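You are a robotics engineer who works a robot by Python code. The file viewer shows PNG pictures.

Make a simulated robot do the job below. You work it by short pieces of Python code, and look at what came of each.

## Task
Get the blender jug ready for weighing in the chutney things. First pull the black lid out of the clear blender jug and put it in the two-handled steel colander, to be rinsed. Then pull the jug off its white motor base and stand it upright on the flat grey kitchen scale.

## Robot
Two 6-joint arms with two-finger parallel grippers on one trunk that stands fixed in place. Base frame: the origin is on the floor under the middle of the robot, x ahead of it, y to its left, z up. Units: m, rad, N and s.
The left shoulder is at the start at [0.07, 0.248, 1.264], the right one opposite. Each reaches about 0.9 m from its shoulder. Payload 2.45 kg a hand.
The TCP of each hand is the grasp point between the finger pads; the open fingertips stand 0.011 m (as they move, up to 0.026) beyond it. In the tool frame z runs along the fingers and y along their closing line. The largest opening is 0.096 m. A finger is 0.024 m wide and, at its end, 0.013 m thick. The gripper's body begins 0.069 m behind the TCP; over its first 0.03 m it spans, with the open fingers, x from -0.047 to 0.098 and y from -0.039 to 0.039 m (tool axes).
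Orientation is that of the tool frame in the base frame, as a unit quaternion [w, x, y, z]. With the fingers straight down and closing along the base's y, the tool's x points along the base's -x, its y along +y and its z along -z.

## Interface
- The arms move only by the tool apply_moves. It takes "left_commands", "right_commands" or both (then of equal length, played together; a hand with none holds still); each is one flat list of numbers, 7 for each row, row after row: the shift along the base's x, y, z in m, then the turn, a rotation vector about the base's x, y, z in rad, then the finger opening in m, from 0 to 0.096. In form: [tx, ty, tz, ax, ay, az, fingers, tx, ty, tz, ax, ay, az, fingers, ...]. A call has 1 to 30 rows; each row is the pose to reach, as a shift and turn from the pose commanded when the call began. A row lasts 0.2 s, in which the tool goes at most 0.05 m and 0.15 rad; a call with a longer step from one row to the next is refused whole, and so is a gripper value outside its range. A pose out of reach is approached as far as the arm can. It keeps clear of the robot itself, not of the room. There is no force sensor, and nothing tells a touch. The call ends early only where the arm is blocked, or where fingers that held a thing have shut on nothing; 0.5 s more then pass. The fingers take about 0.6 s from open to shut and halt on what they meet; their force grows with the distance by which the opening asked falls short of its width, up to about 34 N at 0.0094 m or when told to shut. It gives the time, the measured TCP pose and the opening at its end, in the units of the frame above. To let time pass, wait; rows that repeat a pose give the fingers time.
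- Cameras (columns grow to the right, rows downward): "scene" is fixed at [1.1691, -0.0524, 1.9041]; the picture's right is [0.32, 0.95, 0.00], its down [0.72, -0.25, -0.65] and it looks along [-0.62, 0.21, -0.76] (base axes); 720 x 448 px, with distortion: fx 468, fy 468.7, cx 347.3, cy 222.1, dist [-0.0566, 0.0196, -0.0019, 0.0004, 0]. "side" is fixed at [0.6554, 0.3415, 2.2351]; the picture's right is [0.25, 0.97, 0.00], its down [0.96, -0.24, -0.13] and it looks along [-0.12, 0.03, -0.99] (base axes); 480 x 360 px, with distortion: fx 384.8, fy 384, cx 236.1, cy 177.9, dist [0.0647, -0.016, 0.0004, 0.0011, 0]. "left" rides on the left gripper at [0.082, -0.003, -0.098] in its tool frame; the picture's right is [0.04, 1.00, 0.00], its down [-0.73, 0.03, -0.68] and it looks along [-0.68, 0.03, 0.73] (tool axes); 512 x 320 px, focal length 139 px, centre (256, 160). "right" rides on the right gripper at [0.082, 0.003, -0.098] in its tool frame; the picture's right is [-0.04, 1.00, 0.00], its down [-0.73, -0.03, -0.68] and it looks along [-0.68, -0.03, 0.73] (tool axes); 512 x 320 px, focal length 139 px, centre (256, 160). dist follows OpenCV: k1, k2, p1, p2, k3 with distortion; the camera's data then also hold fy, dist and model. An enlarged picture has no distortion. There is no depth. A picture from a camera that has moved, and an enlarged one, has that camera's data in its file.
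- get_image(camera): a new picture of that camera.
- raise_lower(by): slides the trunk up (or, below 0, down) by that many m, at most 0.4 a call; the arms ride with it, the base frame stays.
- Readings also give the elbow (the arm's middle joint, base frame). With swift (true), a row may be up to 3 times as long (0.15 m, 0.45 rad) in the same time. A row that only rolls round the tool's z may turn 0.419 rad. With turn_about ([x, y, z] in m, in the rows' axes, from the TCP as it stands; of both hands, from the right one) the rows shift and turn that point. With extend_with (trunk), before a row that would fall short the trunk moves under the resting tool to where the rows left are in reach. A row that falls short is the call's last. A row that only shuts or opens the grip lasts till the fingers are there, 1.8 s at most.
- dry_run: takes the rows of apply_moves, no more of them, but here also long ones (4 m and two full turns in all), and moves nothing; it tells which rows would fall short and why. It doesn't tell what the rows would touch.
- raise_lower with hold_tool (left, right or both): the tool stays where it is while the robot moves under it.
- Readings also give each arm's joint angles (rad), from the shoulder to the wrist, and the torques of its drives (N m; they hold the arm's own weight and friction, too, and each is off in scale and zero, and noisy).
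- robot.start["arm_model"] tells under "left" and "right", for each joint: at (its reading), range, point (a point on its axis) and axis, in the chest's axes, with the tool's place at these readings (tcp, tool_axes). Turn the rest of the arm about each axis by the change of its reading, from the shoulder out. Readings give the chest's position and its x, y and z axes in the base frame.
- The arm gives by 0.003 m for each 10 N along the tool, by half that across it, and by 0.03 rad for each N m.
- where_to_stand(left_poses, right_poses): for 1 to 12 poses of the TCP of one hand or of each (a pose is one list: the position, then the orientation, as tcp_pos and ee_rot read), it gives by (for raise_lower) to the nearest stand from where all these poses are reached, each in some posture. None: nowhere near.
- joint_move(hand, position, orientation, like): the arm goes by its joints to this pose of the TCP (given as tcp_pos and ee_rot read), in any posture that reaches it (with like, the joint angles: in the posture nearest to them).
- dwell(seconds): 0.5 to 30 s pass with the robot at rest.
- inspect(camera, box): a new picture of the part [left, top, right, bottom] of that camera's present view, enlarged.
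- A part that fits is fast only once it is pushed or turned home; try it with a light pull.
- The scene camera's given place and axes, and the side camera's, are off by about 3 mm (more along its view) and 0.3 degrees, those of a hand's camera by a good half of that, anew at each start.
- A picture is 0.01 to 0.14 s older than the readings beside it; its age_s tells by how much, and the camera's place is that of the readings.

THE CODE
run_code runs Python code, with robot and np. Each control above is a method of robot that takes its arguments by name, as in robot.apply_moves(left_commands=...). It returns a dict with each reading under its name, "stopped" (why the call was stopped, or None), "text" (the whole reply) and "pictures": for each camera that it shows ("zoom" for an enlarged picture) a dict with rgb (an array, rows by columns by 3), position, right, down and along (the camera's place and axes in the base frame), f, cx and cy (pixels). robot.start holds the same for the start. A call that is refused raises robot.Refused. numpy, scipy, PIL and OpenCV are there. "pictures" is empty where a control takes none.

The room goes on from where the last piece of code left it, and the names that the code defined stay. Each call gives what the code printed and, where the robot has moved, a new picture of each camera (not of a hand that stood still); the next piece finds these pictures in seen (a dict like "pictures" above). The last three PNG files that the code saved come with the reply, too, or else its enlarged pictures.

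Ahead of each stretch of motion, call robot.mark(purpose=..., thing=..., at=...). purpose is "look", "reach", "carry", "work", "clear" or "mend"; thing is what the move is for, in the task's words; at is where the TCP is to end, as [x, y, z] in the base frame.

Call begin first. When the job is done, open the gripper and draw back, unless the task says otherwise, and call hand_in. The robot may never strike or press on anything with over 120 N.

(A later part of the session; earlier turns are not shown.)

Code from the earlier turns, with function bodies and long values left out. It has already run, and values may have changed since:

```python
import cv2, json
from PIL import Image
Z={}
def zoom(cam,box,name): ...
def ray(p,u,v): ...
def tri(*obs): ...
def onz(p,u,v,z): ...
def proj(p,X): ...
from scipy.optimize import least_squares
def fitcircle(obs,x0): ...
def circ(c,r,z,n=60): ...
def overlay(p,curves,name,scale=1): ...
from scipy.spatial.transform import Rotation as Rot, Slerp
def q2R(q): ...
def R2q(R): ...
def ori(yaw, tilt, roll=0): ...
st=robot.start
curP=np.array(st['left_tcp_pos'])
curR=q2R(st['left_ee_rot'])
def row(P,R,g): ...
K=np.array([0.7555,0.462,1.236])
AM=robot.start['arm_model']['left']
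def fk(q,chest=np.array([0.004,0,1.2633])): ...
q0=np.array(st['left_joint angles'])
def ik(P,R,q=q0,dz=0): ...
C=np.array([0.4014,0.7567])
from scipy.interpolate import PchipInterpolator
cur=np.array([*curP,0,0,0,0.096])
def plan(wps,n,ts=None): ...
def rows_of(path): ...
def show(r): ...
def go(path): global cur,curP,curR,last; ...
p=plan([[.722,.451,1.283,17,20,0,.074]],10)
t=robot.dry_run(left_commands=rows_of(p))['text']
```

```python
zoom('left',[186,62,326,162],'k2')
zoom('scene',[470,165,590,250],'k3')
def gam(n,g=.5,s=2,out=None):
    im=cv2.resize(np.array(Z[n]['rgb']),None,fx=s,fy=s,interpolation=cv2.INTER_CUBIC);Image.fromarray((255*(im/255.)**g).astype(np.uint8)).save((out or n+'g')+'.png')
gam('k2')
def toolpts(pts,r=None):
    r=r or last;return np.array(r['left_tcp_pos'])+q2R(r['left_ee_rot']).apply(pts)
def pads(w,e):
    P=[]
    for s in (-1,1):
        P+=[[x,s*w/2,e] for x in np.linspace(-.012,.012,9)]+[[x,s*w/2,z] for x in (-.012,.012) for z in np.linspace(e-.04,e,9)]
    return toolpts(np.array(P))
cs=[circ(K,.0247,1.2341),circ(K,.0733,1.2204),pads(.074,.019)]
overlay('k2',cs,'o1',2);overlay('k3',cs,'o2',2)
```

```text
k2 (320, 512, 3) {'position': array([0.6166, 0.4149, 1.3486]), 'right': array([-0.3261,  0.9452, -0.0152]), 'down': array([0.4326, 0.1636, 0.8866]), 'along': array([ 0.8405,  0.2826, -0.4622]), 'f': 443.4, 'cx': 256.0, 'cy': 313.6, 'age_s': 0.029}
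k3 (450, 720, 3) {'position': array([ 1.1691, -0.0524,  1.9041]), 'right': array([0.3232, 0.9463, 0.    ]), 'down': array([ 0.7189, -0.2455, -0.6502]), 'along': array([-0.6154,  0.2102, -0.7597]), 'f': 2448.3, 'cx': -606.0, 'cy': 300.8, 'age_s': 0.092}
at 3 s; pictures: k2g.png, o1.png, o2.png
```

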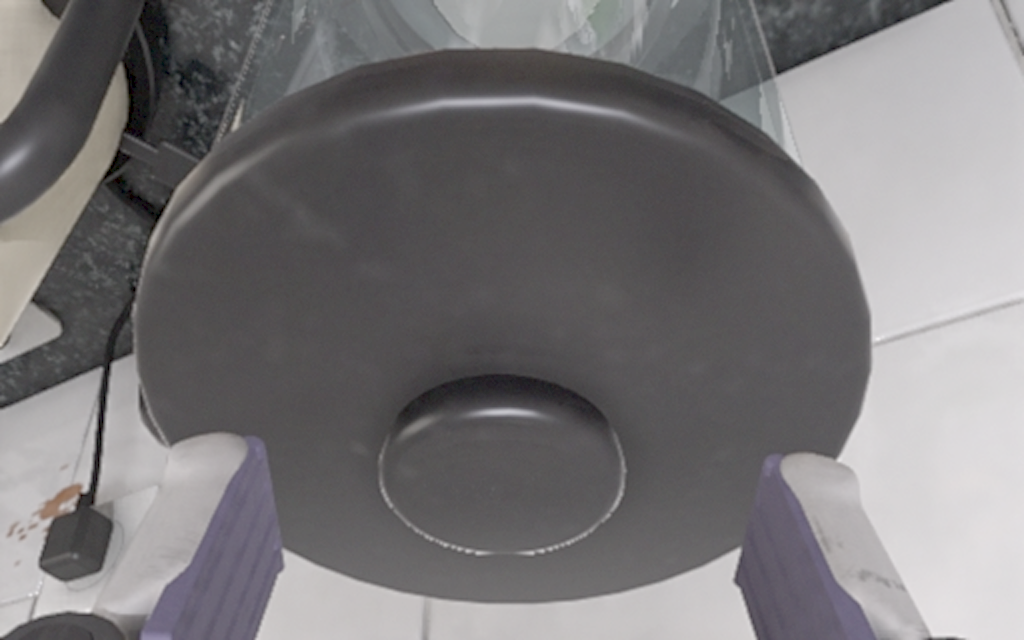

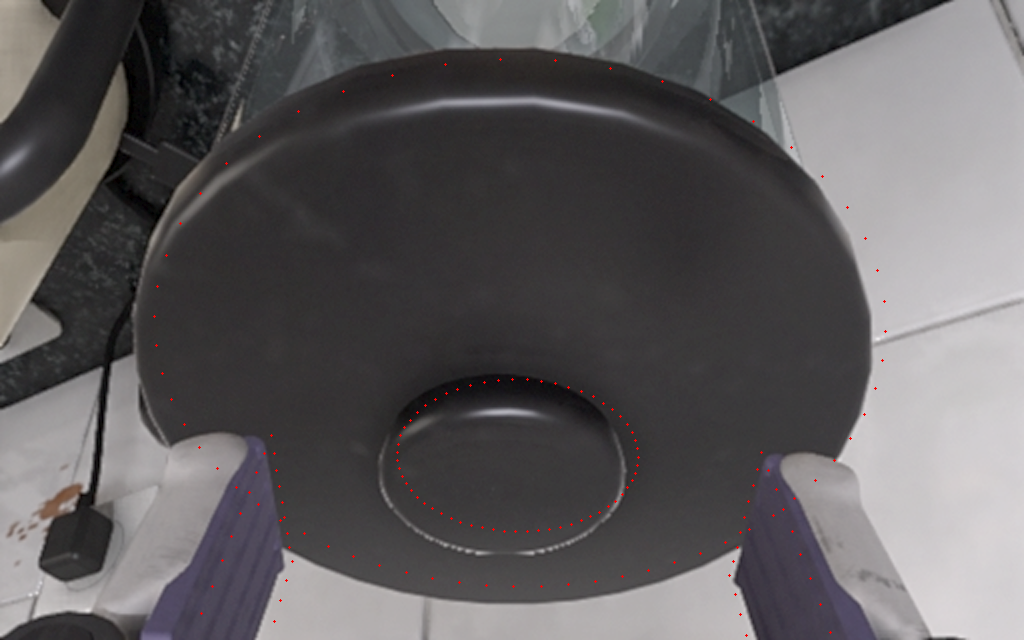

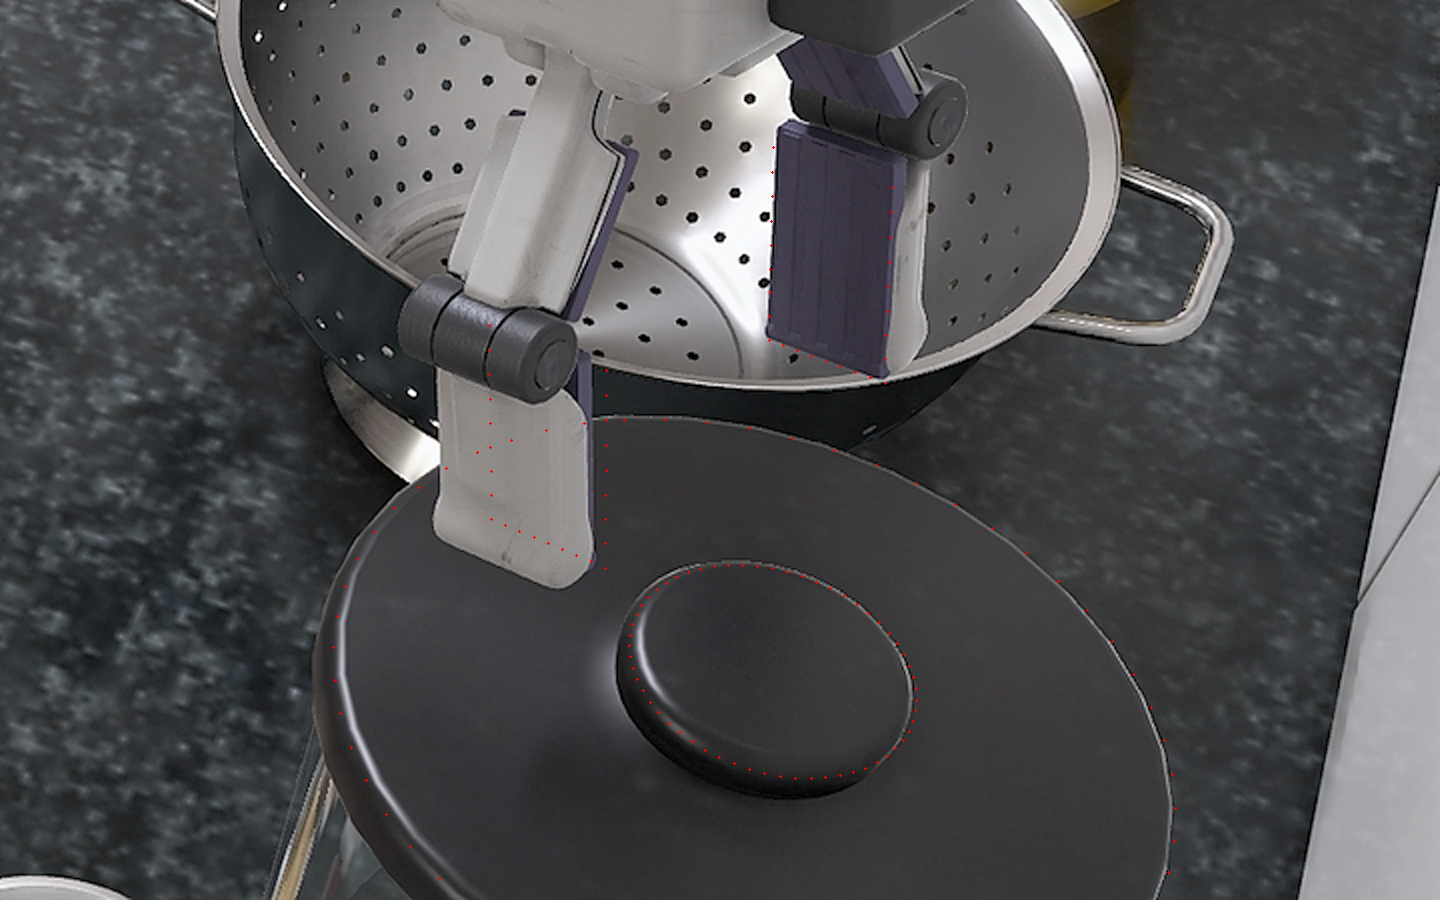

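```python
h=lambda L:[(u/2,v/2) for u,v in L]
kn=h([(379,468),(400,517),(450,547),(505,554),(560,546),(605,519),(626,473)])
ld=h([(134,340),(150,410),(300,556),(400,590),(500,602),(600,596),(720,558),(860,420),(871,345)])
s2k=[(335,139),(400,159),(437,215),(300,147),(425,185)];t1k=[(265,141),(299,177),(265,213),(230,177)]
s2l=[(280,59),(400,80),(500,138),(560,205),(581,280),(200,73),(130,125)];t1l=[(260,73),(363,180),(260,281),(159,175),(334,105),(333,250),(190,104),(190,250)]
print(fitcircle({'k2':kn,'s2':s2k,'t1':t1k},[.755,.46,1.23,.025]))
print(fitcircle({'k2':kn,'s2':s2k},[.755,.46,1.23,.025]))
print(fitcircle({'k2':kn,'t1':t1k},[.755,.46,1.23,.025]))
print(fitcircle({'k2':ld,'s2':s2l,'t1':t1l},[.755,.46,1.22,.07]))
print(fitcircle({'k2':ld,'s2':s2l},[.755,.46,1.22,.07]))
print(fitcircle({'k2':ld,'t1':t1l},[.755,.46,1.22,.07]))
print('lid lower edge',fitcircle({'k2':h([(270,105),(370,64),(500,48),(640,68),(760,130)]),'s2':[(130,295),(200,365),(300,413),(400,428),(500,408)]},[.755,.46,1.22,.07]))
print('knob lower edge',fitcircle({'k2':h([(420,395),(460,379),(502,374),(550,381),(590,402)]),'s2':[(280,225),(300,246),(335,265),(370,272),(410,261)]},[.755,.46,1.22,.025]))
```

```text
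(array([0.7571, 0.4595, 1.2397, 0.0244]), np.float64(0.003281756134308318))
(array([0.7579, 0.4588, 1.2395, 0.0244]), np.float64(0.0018809287261573535))
(array([0.7554, 0.4599, 1.2411, 0.0246]), np.float64(0.0019341892415429725))
(array([0.7569, 0.4596, 1.2257, 0.0725]), np.float64(0.0031466121571861044))
(array([0.7578, 0.4588, 1.2255, 0.0728]), np.float64(0.0021389735612850486))
(array([0.7556, 0.4601, 1.2268, 0.0726]), np.float64(0.0017807351727022885))
lid lower edge (array([0.7575, 0.4584, 1.2166, 0.0736]), np.float64(0.000797085739237896))
knob lower edge (array([0.7577, 0.459 , 1.2314, 0.0241]), np.float64(0.0006107721167380696))
at 3 s; pictures: none, as the robot has not moved
```

```python
K=np.array([0.7567,0.4595,1.241])
robot.mark(purpose='reach',thing='black lid',at=[.7533,.4588,1.2532])
p=plan([[.746,.4568,1.268,17,20,0,.070],[.7533,.4588,1.2532,17,20,0,.066]],6)
c=p[-1].copy();c[6]=0
go(np.vstack([p,c]))
zoom('left',[186,90,326,190],'k4');zoom('scene',[480,185,590,255],'k5');gam('k4');gam('k5')
```

```text
stopped None t 5.7
tcp [0.752, 0.4577, 1.2551] grip 0.0518 q [2.22, 0.305, 0.0, 0.738, -0.211, -1.108, 0.077] tau [24.83, -4.72, 0.37, -7.71, -0.05, 0.38, 0.0] chest [0.0052, -0.0004, 1.2634]
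err [-0.0013 -0.0011  0.0019] [ 0.0013 -0.0003 -0.0029]
k4 (320, 512, 3) {'position': array([0.647 , 0.4226, 1.3193]), 'right': array([-0.3251,  0.9456, -0.0109]), 'down': array([0.4268, 0.157 , 0.8906]), 'along': array([ 0.8439,  0.2849, -0.4546]), 'f': 443.4, 'cx': 256.0, 'cy': 224.0, 'age_s': 0.039}
k5 (450, 720, 3) {'position': array([ 1.1691, -0.0524,  1.9041]), 'right': array([0.3232, 0.9463, 0.    ]), 'down': array([ 0.7189, -0.2455, -0.6502]), 'along': array([-0.6154,  0.2102, -0.7597]), 'f': 2972.3, 'cx': -844.8, 'cy': 236.8, 'age_s': 0.102}
at 6 s; pictures: scene, left, side, k5.png, k4g.png, k5g.png
```

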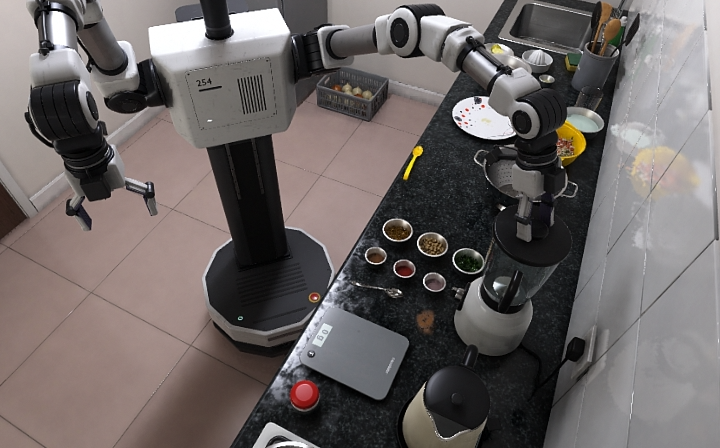

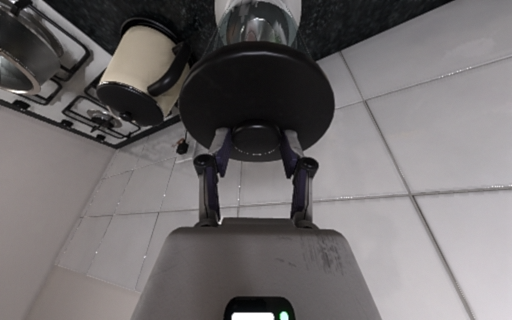

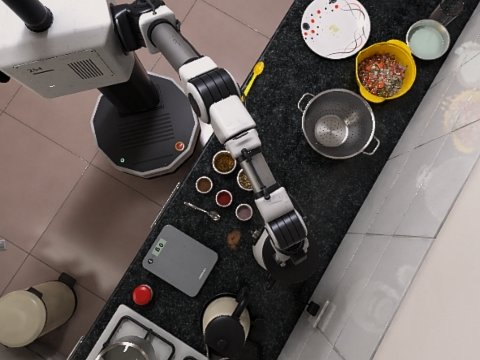

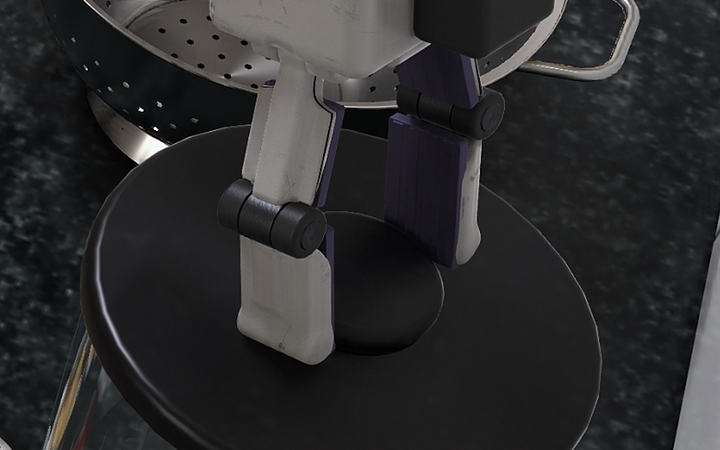

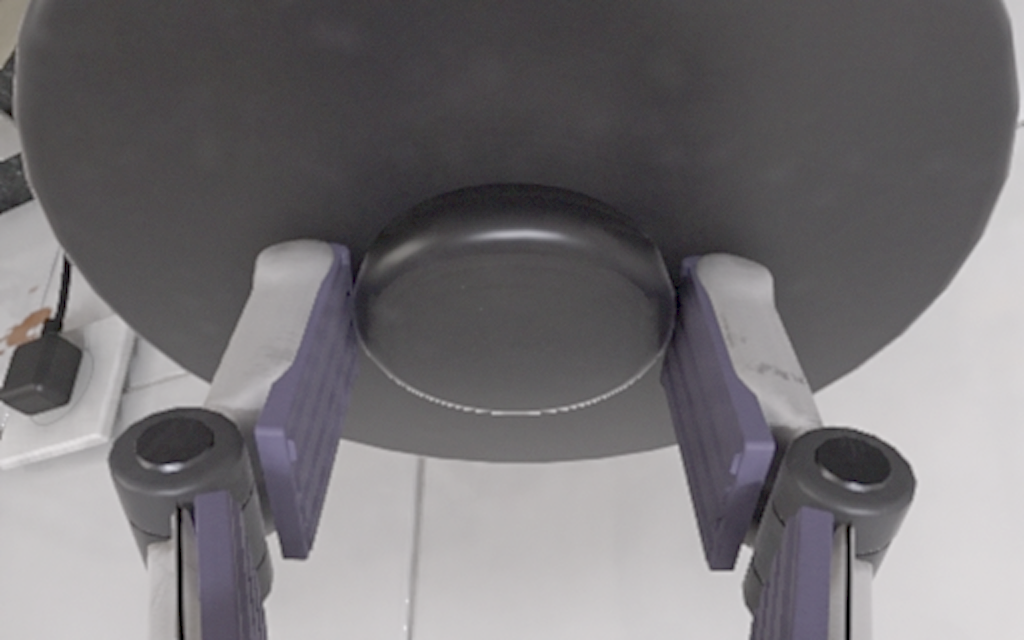

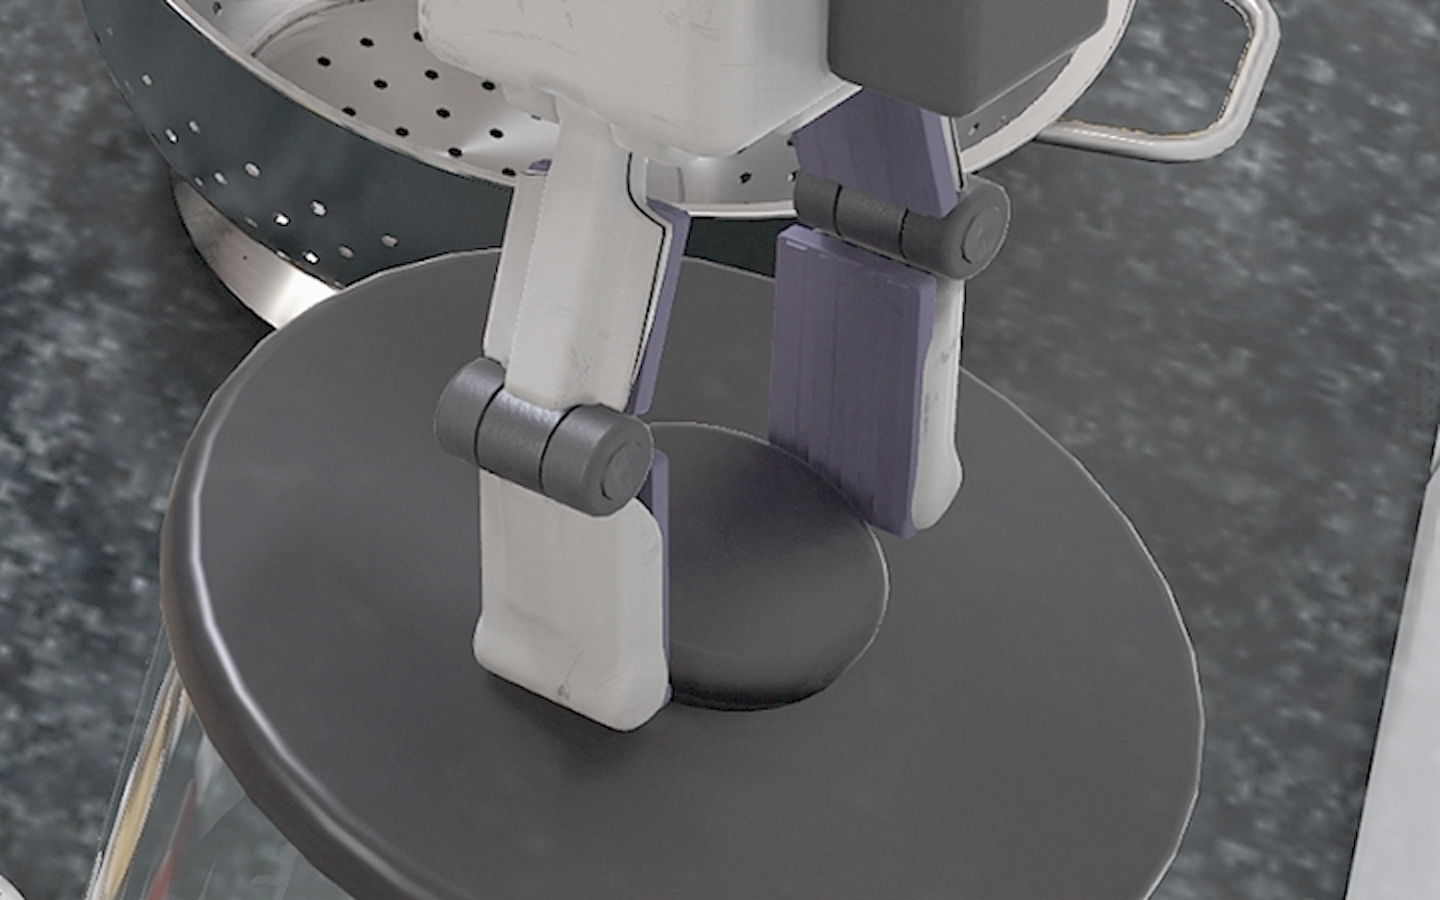

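```python
robot.mark(purpose='work',thing='black lid',at=[.7533,.4588,1.2752])
go(plan([[.7533,.4588,1.2752,17,20,0,0]],7))
zoom('left',[166,0,346,190],'k6');zoom('scene',[430,190,610,370],'k7');zoom('right',[392,70,512,200],'r2');
```

```text
stopped None t 7.8
tcp [0.752, 0.4593, 1.2758] grip 0.0518 q [2.217, 0.298, 0.0, 0.66, -0.201, -1.182, 0.065] tau [26.16, -4.64, 0.28, -8.14, -0.1, 0.54, 0.05] chest [0.0055, -0.0003, 1.2634]
err [-0.0013  0.0005  0.0006] [ 0.0013 -0.0003 -0.0029]
k6 (320, 512, 3) {'position': array([0.648 , 0.4236, 1.3418]), 'right': array([-0.3264,  0.9452, -0.0127]), 'down': array([0.4294, 0.1602, 0.8888]), 'along': array([ 0.8421,  0.2845, -0.4581]), 'f': 233.4, 'cx': 256.0, 'cy': 269.5, 'age_s': 0.037}
k7 (450, 720, 3) {'position': array([ 1.1691, -0.0524,  1.9041]), 'right': array([0.3232, 0.9463, 0.    ]), 'down': array([ 0.7189, -0.2455, -0.6502]), 'along': array([-0.6154,  0.2102, -0.7597]), 'f': 1147.4, 'cx': -70.7, 'cy': 79.0, 'age_s': 0.066}
r2 (320, 512, 3) {'position': array([ 0.4815, -0.2433,  1.4222]), 'right': array([0.0387, 0.9993, 0.0001]), 'down': array([ 0.7346, -0.0285,  0.6779]), 'along': array([ 0.6773, -0.0262, -0.7352]), 'f': 341.1, 'cx': -118.2, 'cy': 221.5, 'age_s': 0.048}
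at 8 s; pictures: scene, left, side, k6.png, k7.png, r2.png
```

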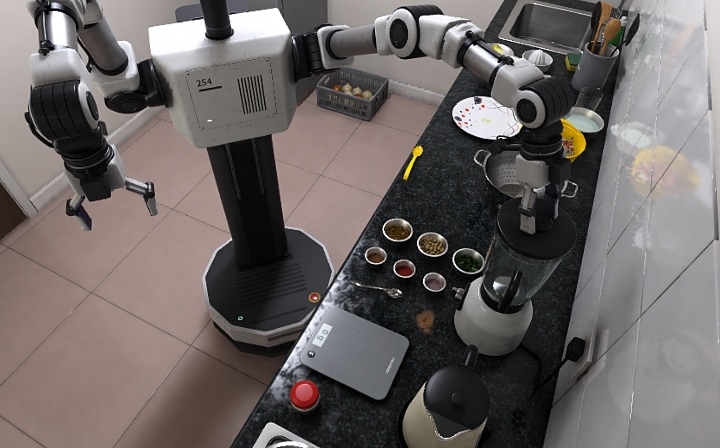

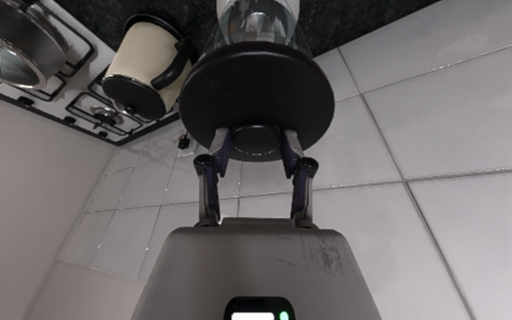

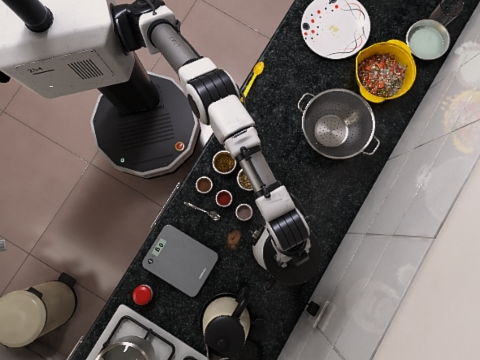

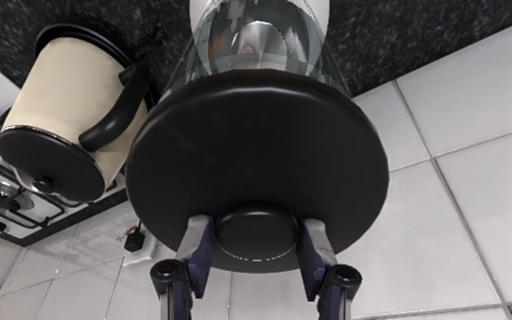

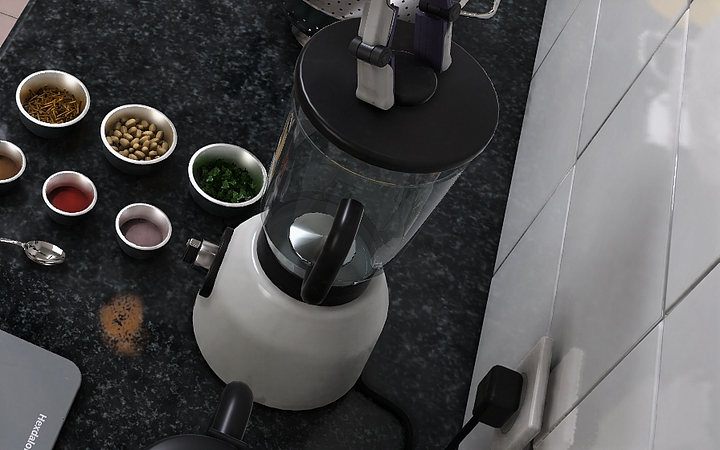

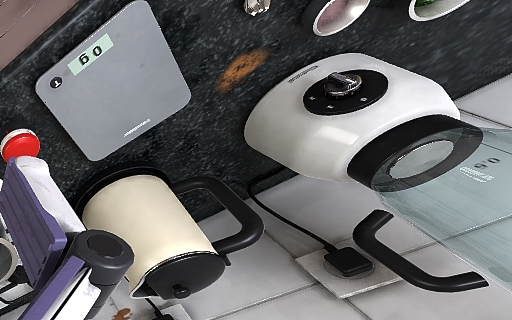

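```python
zoom('scene',[455,105,595,235],'c1')
zoom('scene',[480,215,590,285],'c2');gam('c2')
def box(x0,x1,y0,y1,z0,z1,n=12):
    P=[]
    for t in np.linspace(0,1,n):
        for a in (0,1):
            for b in (0,1):
                P+=[[x0+t*(x1-x0),(y0,y1)[a],(z0,z1)[b]],[(x0,x1)[a],y0+t*(y1-y0),(z0,z1)[b]],[(x0,x1)[a],(y0,y1)[b],z0+t*(z1-z0)]]
    return np.array(P)
zoom('scene',[460,115,560,180],'c3')
overlay('c3',[toolpts(box(-.047,.098,-.039,.039,-.099,-.069,25)),toolpts(np.array([[.082,-.003,-.098]]))],'o1',2)
gam('c1',.7)
gam('c2')
```

```text
c1 (450, 720, 3) {'position': array([ 1.1691, -0.0524,  1.9041]), 'right': array([0.3232, 0.9463, 0.    ]), 'down': array([ 0.7189, -0.2455, -0.6502]), 'along': array([-0.6154,  0.2102, -0.7597]), 'f': 1597.2, 'cx': -253.9, 'cy': 404.4, 'age_s': 0.066}
c2 (450, 720, 3) {'position': array([ 1.1691, -0.0524,  1.9041]), 'right': array([0.3232, 0.9463, 0.    ]), 'down': array([ 0.7189, -0.2455, -0.6502]), 'along': array([-0.6154,  0.2102, -0.7597]), 'f': 2961.4, 'cx': -841.2, 'cy': 44.6, 'age_s': 0.066}
c3 (450, 720, 3) {'position': array([ 1.1691, -0.0524,  1.9041]), 'right': array([0.3232, 0.9463, 0.    ]), 'down': array([ 0.7189, -0.2455, -0.6502]), 'along': array([-0.6154,  0.2102, -0.7597]), 'f': 3192.2, 'cx': -760.0, 'cy': 737.0, 'age_s': 0.066}
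at 8 s; pictures: o1.png, c1g.png, c2g.png
```

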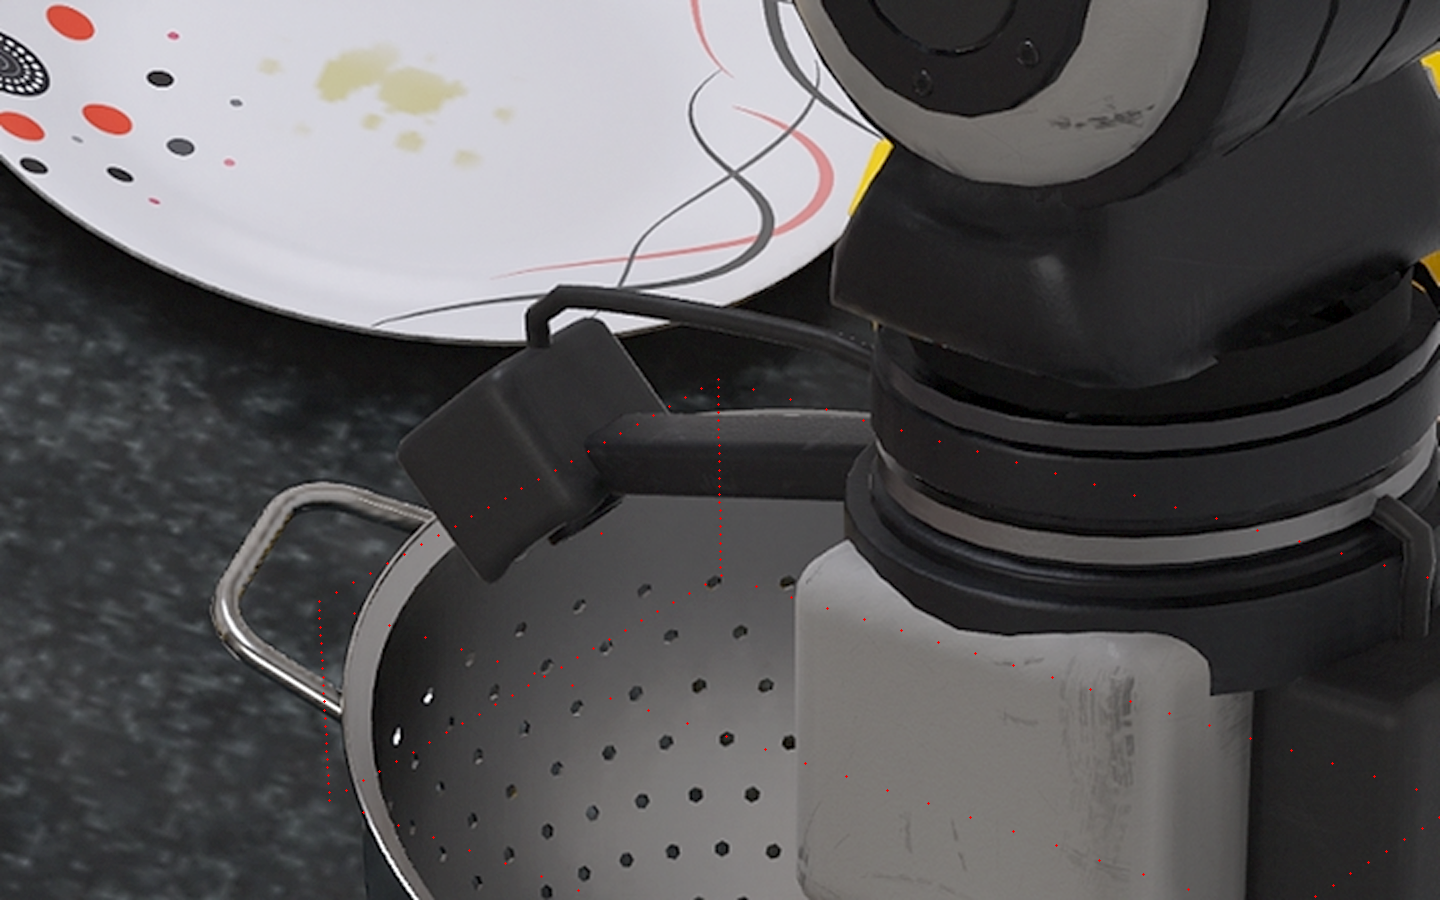

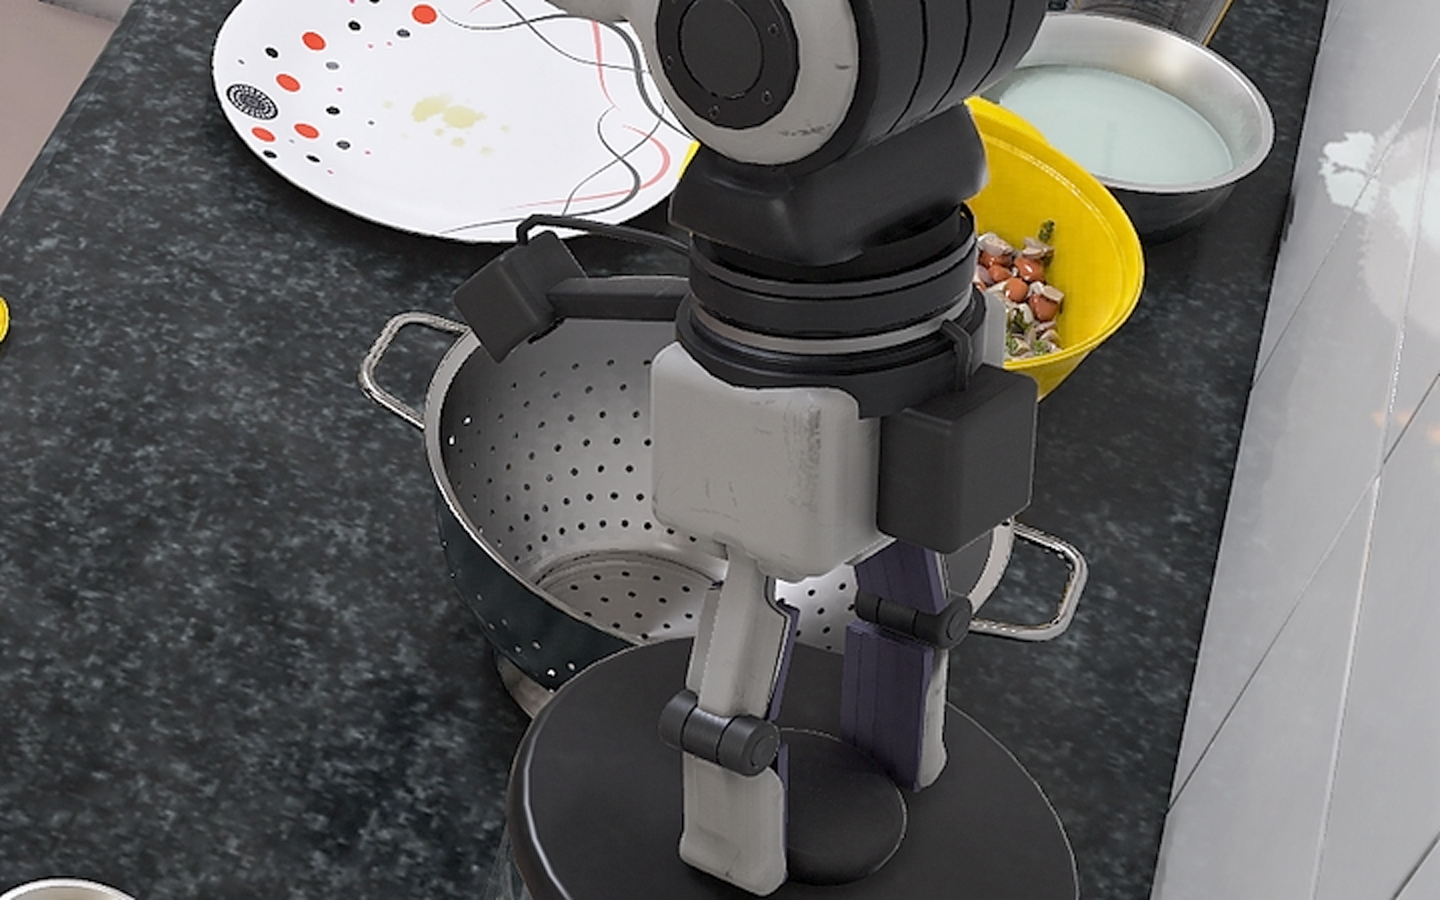

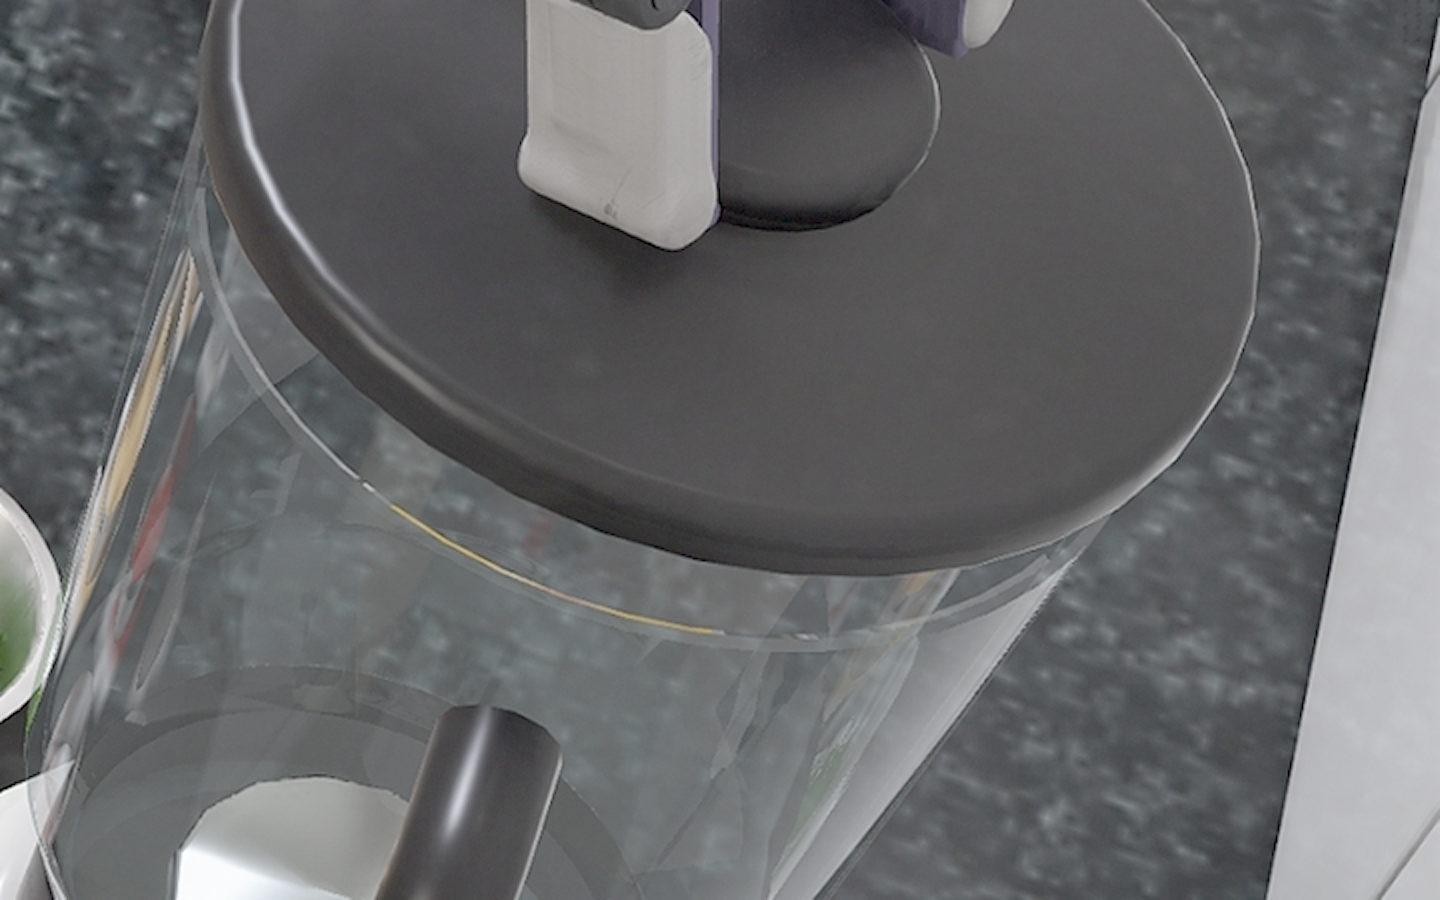

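```python
print(fitcircle({'t2':h([(404,279),(427,280),(450,285),(472,294),(494,305),(512,321),(529,338),(543,358),(552,379),(560,402),(562,425),(562,449),(557,472),(548,493),(381,281),(360,287),(340,296),(322,308)]),'s4':[(229,270),(244,269),(261,268),(278,270),(296,273),(313,278),(329,286),(345,294),(359,305),(371,315),(381,327),(388,339),(393,351),(396,364),(215,274),(203,280)]},[.4,.76,.88,.07]))
print(fitcircle({'t2':h([(395,254),(421,254),(447,257),(474,265),(499,276),(522,292),(542,310),(560,331),(573,355),(583,380),(588,406),(589,433),(585,459)]),'s4':[(218,252),(235,248),(253,247),(272,248),(292,251),(312,256),(331,263),(349,272),(366,282),(381,294),(393,307),(404,321),(412,335),(417,348),(418,362)]},[.4,.76,.88,.07]))
print(fitcircle({'t2':h([(381,229),(412,226),(442,228),(472,235),(500,246),(527,262),(552,280),(573,303),(590,328),(603,355),(612,384),(615,414),(614,444)]),'s4':[(203,233),(222,228),(243,225),(264,225),(286,227),(309,232),(331,239),(352,248),(372,260),(390,272),(406,287),(418,303),(429,319),(436,335),(440,351)]},[.4,.76,.88,.07]))
for tl in [8,10,13]:
  for z in [1.15,1.06,0.99,0.925]:
    s=''
    for yaw in [-60,-40,100,115,130,145,160,180]:
        R=ori(yaw,tl);P=np.r_[C,z]-.012*np.array([np.cos(np.radians(yaw)),np.sin(np.radians(yaw)),0])
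        q,e=ik(P,R);s+=f' {yaw}:{e:.3f}({q[0]:.2f},{q[1]:.2f})'
    print(tl,z,s)
```

```text
(array([0.4013, 0.7584, 0.8736, 0.0648]), np.float64(0.002550709090779424))
(array([0.401 , 0.7574, 0.8814, 0.0749]), np.float64(0.0020306465561305415))
(array([0.4013, 0.756 , 0.8916, 0.0841]), np.float64(0.002395447936704806))
8 1.15  -60:0.000(2.91,1.28) -40:0.008(2.97,1.31) 100:0.006(2.97,1.26) 115:0.000(2.93,1.24) 130:0.000(2.84,1.19) 145:0.000(2.76,1.15) 160:0.000(2.70,1.12) 180:0.000(2.62,1.09)
8 1.06  -60:0.000(2.79,1.37) -40:0.005(2.97,1.47) 100:0.000(2.95,1.43) 115:0.000(2.79,1.32) 130:0.000(2.69,1.25) 145:0.000(2.60,1.20) 160:0.000(2.53,1.16) 180:0.000(2.45,1.14)
8 0.99  -60:0.000(2.47,1.32) -40:0.000(2.72,1.46) 100:0.000(2.64,1.36) 115:0.000(2.53,1.27) 130:0.000(2.44,1.21) 145:0.000(2.37,1.17) 160:0.000(2.30,1.14) 180:0.000(2.23,1.11)
8 0.925  -60:0.000(2.10,1.22) -40:0.000(2.23,1.29) 100:0.000(2.29,1.23) 115:0.000(2.22,1.18) 130:0.000(2.15,1.13) 145:0.000(2.09,1.10) 160:0.000(2.03,1.07) 180:0.000(1.96,1.05)
10 1.15  -60:0.000(2.90,1.29) -40:0.010(2.97,1.31) 100:0.007(2.97,1.26) 115:0.000(2.93,1.23) 130:0.000(2.83,1.17) 145:0.000(2.74,1.13) 160:0.000(2.66,1.09) 180:0.000(2.57,1.07)
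10 1.06  -60:0.000(2.77,1.37) -40:0.007(2.97,1.47) 100:0.000(2.96,1.44) 115:0.000(2.78,1.31) 130:0.000(2.66,1.23) 145:0.000(2.57,1.18) 160:0.000(2.49,1.14) 180:0.000(2.41,1.11)
10 0.99  -60:0.000(2.45,1.32) -40:0.000(2.78,1.50) 100:0.000(2.65,1.36) 115:0.000(2.52,1.26) 130:0.000(2.42,1.20) 145:0.000(2.34,1.15) 160:0.000(2.27,1.11) 180:0.000(2.18,1.09)
10 0.925  -60:0.000(2.07,1.22) -40:0.000(2.24,1.30) 100:0.000(2.29,1.23) 115:0.000(2.21,1.17) 130:0.000(2.14,1.12) 145:0.000(2.07,1.08) 160:0.000(2.01,1.05) 180:0.000(1.93,1.03)
13 1.15  -60:0.000(2.88,1.29) -40:0.012(2.97,1.32) 100:0.008(2.97,1.25) 115:0.000(2.92,1.22) 130:0.000(2.80,1.15) 145:0.000(2.70,1.10) 160:0.000(2.61,1.06) 180:0.000(2.51,1.04)
13 1.06  -60:0.000(2.74,1.37) -40:0.009(2.97,1.48) 100:0.000(2.97,1.44) 115:0.000(2.76,1.29) 130:0.000(2.63,1.20) 145:0.000(2.53,1.14) 160:0.000(2.44,1.10) 180:0.000(2.34,1.07)
13 0.99  -60:0.000(2.41,1.31) -40:0.001(2.90,1.57) 100:0.000(2.66,1.36) 115:0.000(2.51,1.25) 130:0.000(2.40,1.17) 145:0.000(2.30,1.12) 160:0.000(2.22,1.08) 180:0.000(2.12,1.05)
13 0.925  -60:0.000(2.02,1.21) -40:0.000(2.23,1.32) 100:0.000(2.30,1.23) 115:0.000(2.21,1.15) 130:0.000(2.13,1.09) 145:0.000(2.05,1.05) 160:0.000(1.97,1.02) 180:0.000(1.87,1.00)
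at 8 s; pictures: none, as the robot has not moved
```

```python
C=np.array([0.402,0.756]);hd=np.array([np.cos(np.radians(130)),np.sin(np.radians(130))]);E=C-.013*hd;print(E)
p=plan([[.748,.463,1.296,19,20,0,0],[.64,.565,1.29,60,20,0,0],[.49,.69,1.19,112,16,0,0],[E[0]+.004,E[1]-.003,1.07,130,11,0,0],[*E,1.0,130,10,0,0],[*E,.95,130,10,0,0]],24,ts=[.9,5,6.2,3.6,1.9,1.5])
q=np.array(last['left_joint angles']);pv=cur
for w in p:
    q,e=ik(w[:3],ori(*w[3:6]),q);print(w[:5],round(np.linalg.norm(w[:3]-pv[:3]),3),round((ori(*w[3:6])*ori(*pv[3:6]).inv()).magnitude(),3),q.round(2),round(e,4));pv=w
print(robot.dry_run(left_commands=rows_of(p))['text'])
```

```text
[0.4104 0.746 ]
[ 0.7523  0.4595  1.2822 17.3715 20.    ] 0.007 0.006 [ 2.19  0.3   0.    0.59 -0.19 -1.23  0.06] 0.0
[ 0.749   0.4622  1.2953 18.6242 20.    ] 0.014 0.022 [ 2.19  0.3   0.    0.56 -0.2  -1.26  0.08] 0.0
[ 0.7398  0.4703  1.2959 22.1221 20.    ] 0.012 0.061 [ 2.24  0.31  0.    0.64 -0.24 -1.23  0.15] 0.0
[ 0.7238  0.4855  1.2953 28.2984 20.    ] 0.022 0.108 [ 2.3   0.33  0.    0.74 -0.31 -1.19  0.27] 0.0
[ 0.7033  0.5053  1.2944 36.169  20.    ] 0.028 0.137 [ 2.35  0.36  0.    0.84 -0.4  -1.16  0.43] 0.0
[ 0.6805  0.5273  1.2931 44.8764 20.    ] 0.032 0.152 [ 2.4   0.4   0.    0.92 -0.49 -1.15  0.6 ] 0.0
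[ 0.6574  0.5491  1.2915 53.5635 20.    ] 0.032 0.152 [ 2.45  0.44  0.    0.99 -0.58 -1.16  0.76] 0.0
[ 0.6361  0.5684  1.2895 61.4132 19.9953] 0.029 0.137 [ 2.48  0.48  0.    1.03 -0.65 -1.18  0.91] 0.0
[ 0.6151  0.587   1.284  69.1734 19.8255] 0.029 0.135 [ 2.51  0.52  0.    1.07 -0.72 -1.2   1.05] 0.0
[ 0.5932  0.6059  1.2739 77.2533 19.4424] 0.031 0.141 [ 2.53  0.56  0.    1.11 -0.79 -1.23  1.19] 0.0
[ 0.571   0.6249  1.2602 85.3913 18.8882] 0.032 0.142 [ 2.55  0.62  0.    1.14 -0.84 -1.25  1.33] 0.0
[ 0.5487  0.6435  1.2436 93.3259 18.2051] 0.033 0.139 [ 2.57  0.68  0.    1.16 -0.9  -1.28  1.46] 0.0
[  0.5267   0.6614   1.2249 100.7954  17.4352] 0.034 0.131 [ 2.58  0.74  0.    1.19 -0.95 -1.3   1.58] 0.0
[  0.5055   0.6782   1.2052 107.5383  16.6206] 0.034 0.119 [ 2.6   0.81  0.    1.21 -1.   -1.31  1.69] 0.0
[  0.485    0.6937   1.1849 113.3615  15.7824] 0.033 0.103 [ 2.61  0.88  0.    1.23 -1.05 -1.32  1.78] 0.0
[  0.4618   0.7103   1.1592 119.3282  14.5573] 0.038 0.106 [ 2.64  0.97  0.    1.24 -1.11 -1.34  1.87] 0.0
[  0.4388   0.7263   1.1285 124.9252  13.0825] 0.042 0.101 [ 2.67  1.07  0.    1.26 -1.18 -1.34  1.95] 0.0
[  0.4211   0.7384   1.0956 128.878   11.7325] 0.039 0.073 [ 2.68  1.16  0.    1.26 -1.24 -1.33  2.01] 0.0
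[  0.4137   0.7435   1.0633 130.      10.862 ] 0.033 0.025 [ 2.64  1.2   0.    1.27 -1.26 -1.28  2.02] 0.0
[  0.4112   0.7454   1.0301 130.      10.2516] 0.033 0.011 [ 2.56  1.21  0.    1.26 -1.23 -1.19  2.02] 0.0
[  0.4104   0.746    0.9975 130.      10.    ] 0.033 0.004 [ 2.45  1.2   0.    1.25 -1.18 -1.1   2.  ] 0.0
[  0.4104   0.746    0.9712 130.      10.    ] 0.026 0.0 [ 2.34  1.17  0.    1.23 -1.11 -1.01  1.99] 0.0
[  0.4104   0.746    0.9557 130.      10.    ] 0.016 0.0 [ 2.28  1.15  0.    1.21 -1.06 -0.96  1.97] 0.0
[  0.4104   0.746    0.95   130.      10.    ] 0.006 0.0 [ 2.25  1.15  0.    1.21 -1.04 -0.94  1.96] 0.0
every row is in reach
at 8 s; pictures: scene, side
```

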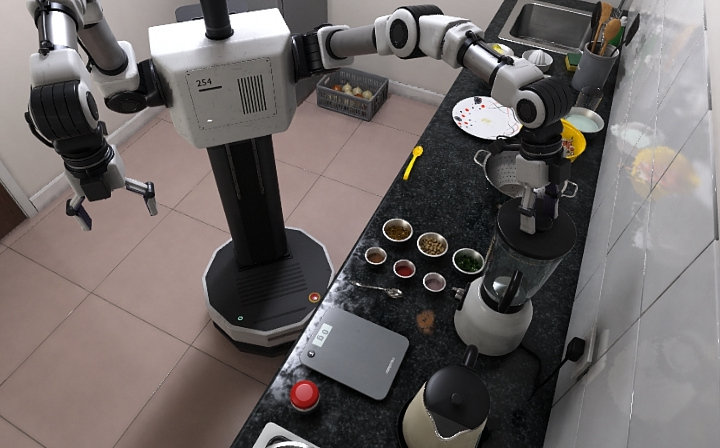

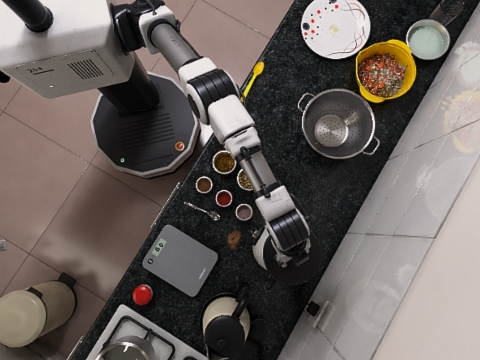

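```python
p=plan([[.748,.463,1.296,19,20,0,0],[.64,.565,1.29,60,20,0,0],[.49,.69,1.19,112,16,0,0],[E[0]+.004,E[1]-.003,1.07,130,11,0,0],[*E,1.0,130,10,0,0],[*E,.95,130,10,0,0]],26,ts=[.9,5,6.2,3.6,1.9,1.5])
robot.mark(purpose='carry',thing='black lid',at=[float(E[0]),float(E[1]),.928])
go(p)
zoom('scene',[465,110,595,215],'d1');zoom('left',[126,0,386,200],'d2');zoom('scene',[460,195,600,330],'j1');
```

```text
stopped None t 14.3
tcp [0.4093, 0.7457, 0.9526] grip 0.0518 q [2.274, 1.157, 0.0, 1.222, -1.073, -0.953, 1.983] tau [13.24, -14.7, 0.13, -5.15, -0.16, -0.01, -0.02] chest [0.0041, 0.0019, 1.2637]
err [-0.0011 -0.0003  0.0026] [0.0003 0.0042 0.0022]
d1 (450, 720, 3) {'position': array([ 1.1691, -0.0524,  1.9041]), 'right': array([0.3232, 0.9463, 0.    ]), 'down': array([ 0.7189, -0.2455, -0.6502]), 'along': array([-0.6154,  0.2102, -0.7597]), 'f': 1977.5, 'cx': -421.3, 'cy': 479.4, 'age_s': 0.092}
d2 (320, 512, 3) {'position': array([0.4753, 0.6729, 1.0346]), 'right': array([-0.7395, -0.6731, -0.0042]), 'down': array([-0.4085,  0.4439,  0.7975]), 'along': array([-0.535 ,  0.5915, -0.6032]), 'f': 221.7, 'cx': 256.0, 'cy': 256.0, 'age_s': 0.028}
j1 (450, 720, 3) {'position': array([ 1.1691, -0.0524,  1.9041]), 'right': array([0.3232, 0.9463, 0.    ]), 'down': array([ 0.7189, -0.2455, -0.6502]), 'along': array([-0.6154,  0.2102, -0.7597]), 'f': 1534.3, 'cx': -247.3, 'cy': 89.0, 'age_s': 0.092}
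at 14 s; pictures: scene, left, side, d1.png, d2.png, j1.png
```

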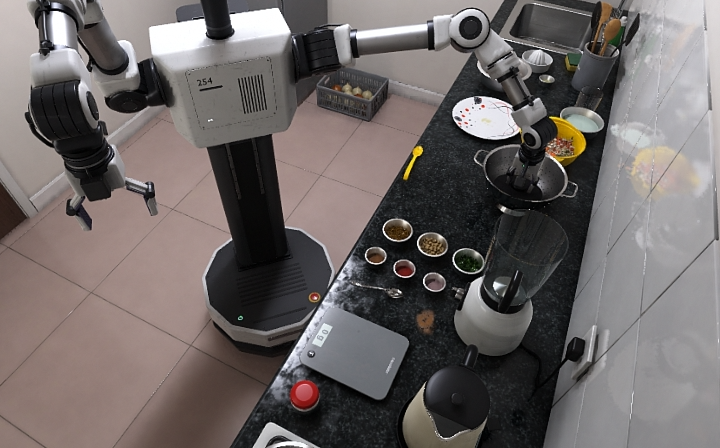

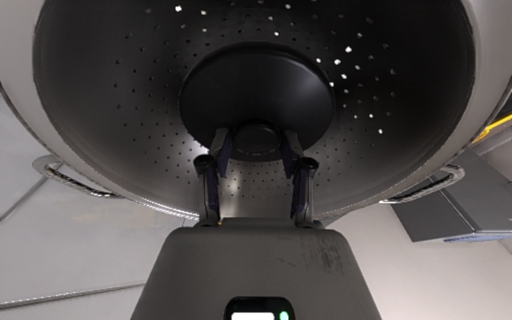

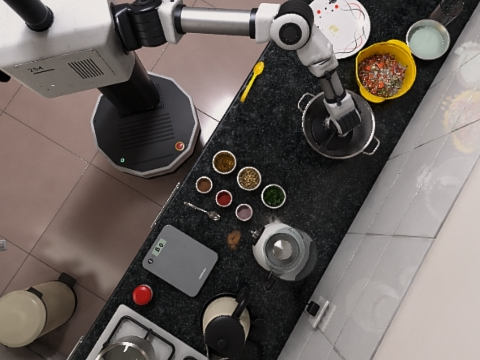

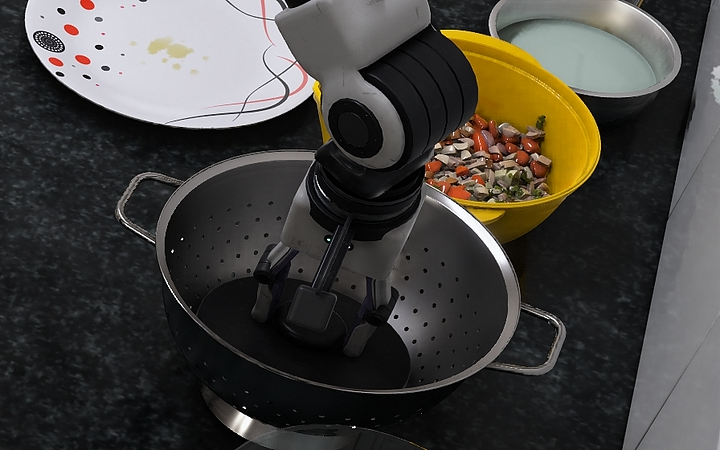

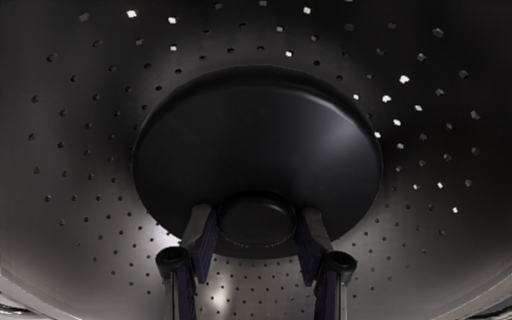

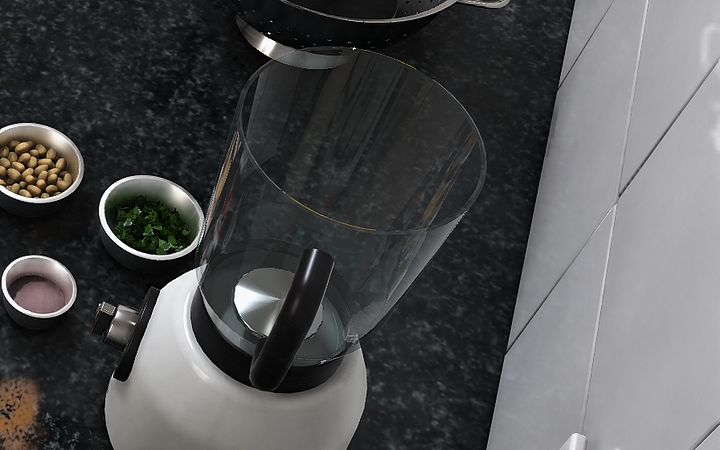

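```python
Z['d3']=seen['left']
hp=[(36,0),(33,60),(45,113),(70,153),(110,184),(462,0),(475,55),(468,102),(442,150),(400,183)]
print(fitcircle({'d3':hp,'t2':[(92,180),(376,190),(235,46),(235,323)]},[.4,.756,.975,.113]))
for z in [.972,.976,.98,.984]:
    P=np.array([onz('d3',*a,z) for a in hp]);s=least_squares(lambda x:np.hypot(*(P[:,:2]-x[:2]).T)-x[2],[.4,.75,.11]);print(z,s.x,np.abs(s.fun).max())
# lid circle in tool frame
Rg=ori(17,20);Pg=np.array([.752,.4577,1.2551])
lidT=Rg.inv().apply(circ(K,.0736,1.2166)-Pg)
L=toolpts(lidT);print(L.mean(0),L[:,2].min(),L[:,2].max())
prof=np.array([(0,.866),(.053,.866),(.0648,.8736),(.0749,.8814),(.0841,.8916),(.091,.903)])
for rr,dd in [(.0736,0),(.066,.008),(.064,.012)]:
    L=toolpts(Rg.inv().apply(circ(K,rr,1.2166-dd)-Pg));g=L[:,2]-np.interp(np.hypot(*(L[:,:2]-C).T),*prof.T);print(rr,dd,g.min(),g.max())
overlay('d3',[circ(C,r,z,90) for r,z in [(.1135,.976),(.0749,.8814),(.0841,.8916)]],'o1',2)
```

```text
(array([0.4057, 0.7525, 0.9847, 0.1127]), np.float64(0.001906610891495561))
0.972 [0.3891 0.771  0.1405] 0.0014340521308674747
0.976 [0.3946 0.7647 0.1315] 0.0013424194223627395
0.98 [0.4001 0.7585 0.1225] 0.0012507858025913587
0.984 [0.4056 0.7522 0.1135] 0.00115915440305768
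[0.4095 0.7453 0.9136] 0.9012534409851585 0.9263743149305458
0.0736 0 0.030027413651412482 0.033467775757394125
0.066 0.008 0.028667427623906172 0.031130718496000687
0.064 0.012 0.0250673498350108 0.028549071453835895
at 14 s; pictures: o1.png
```

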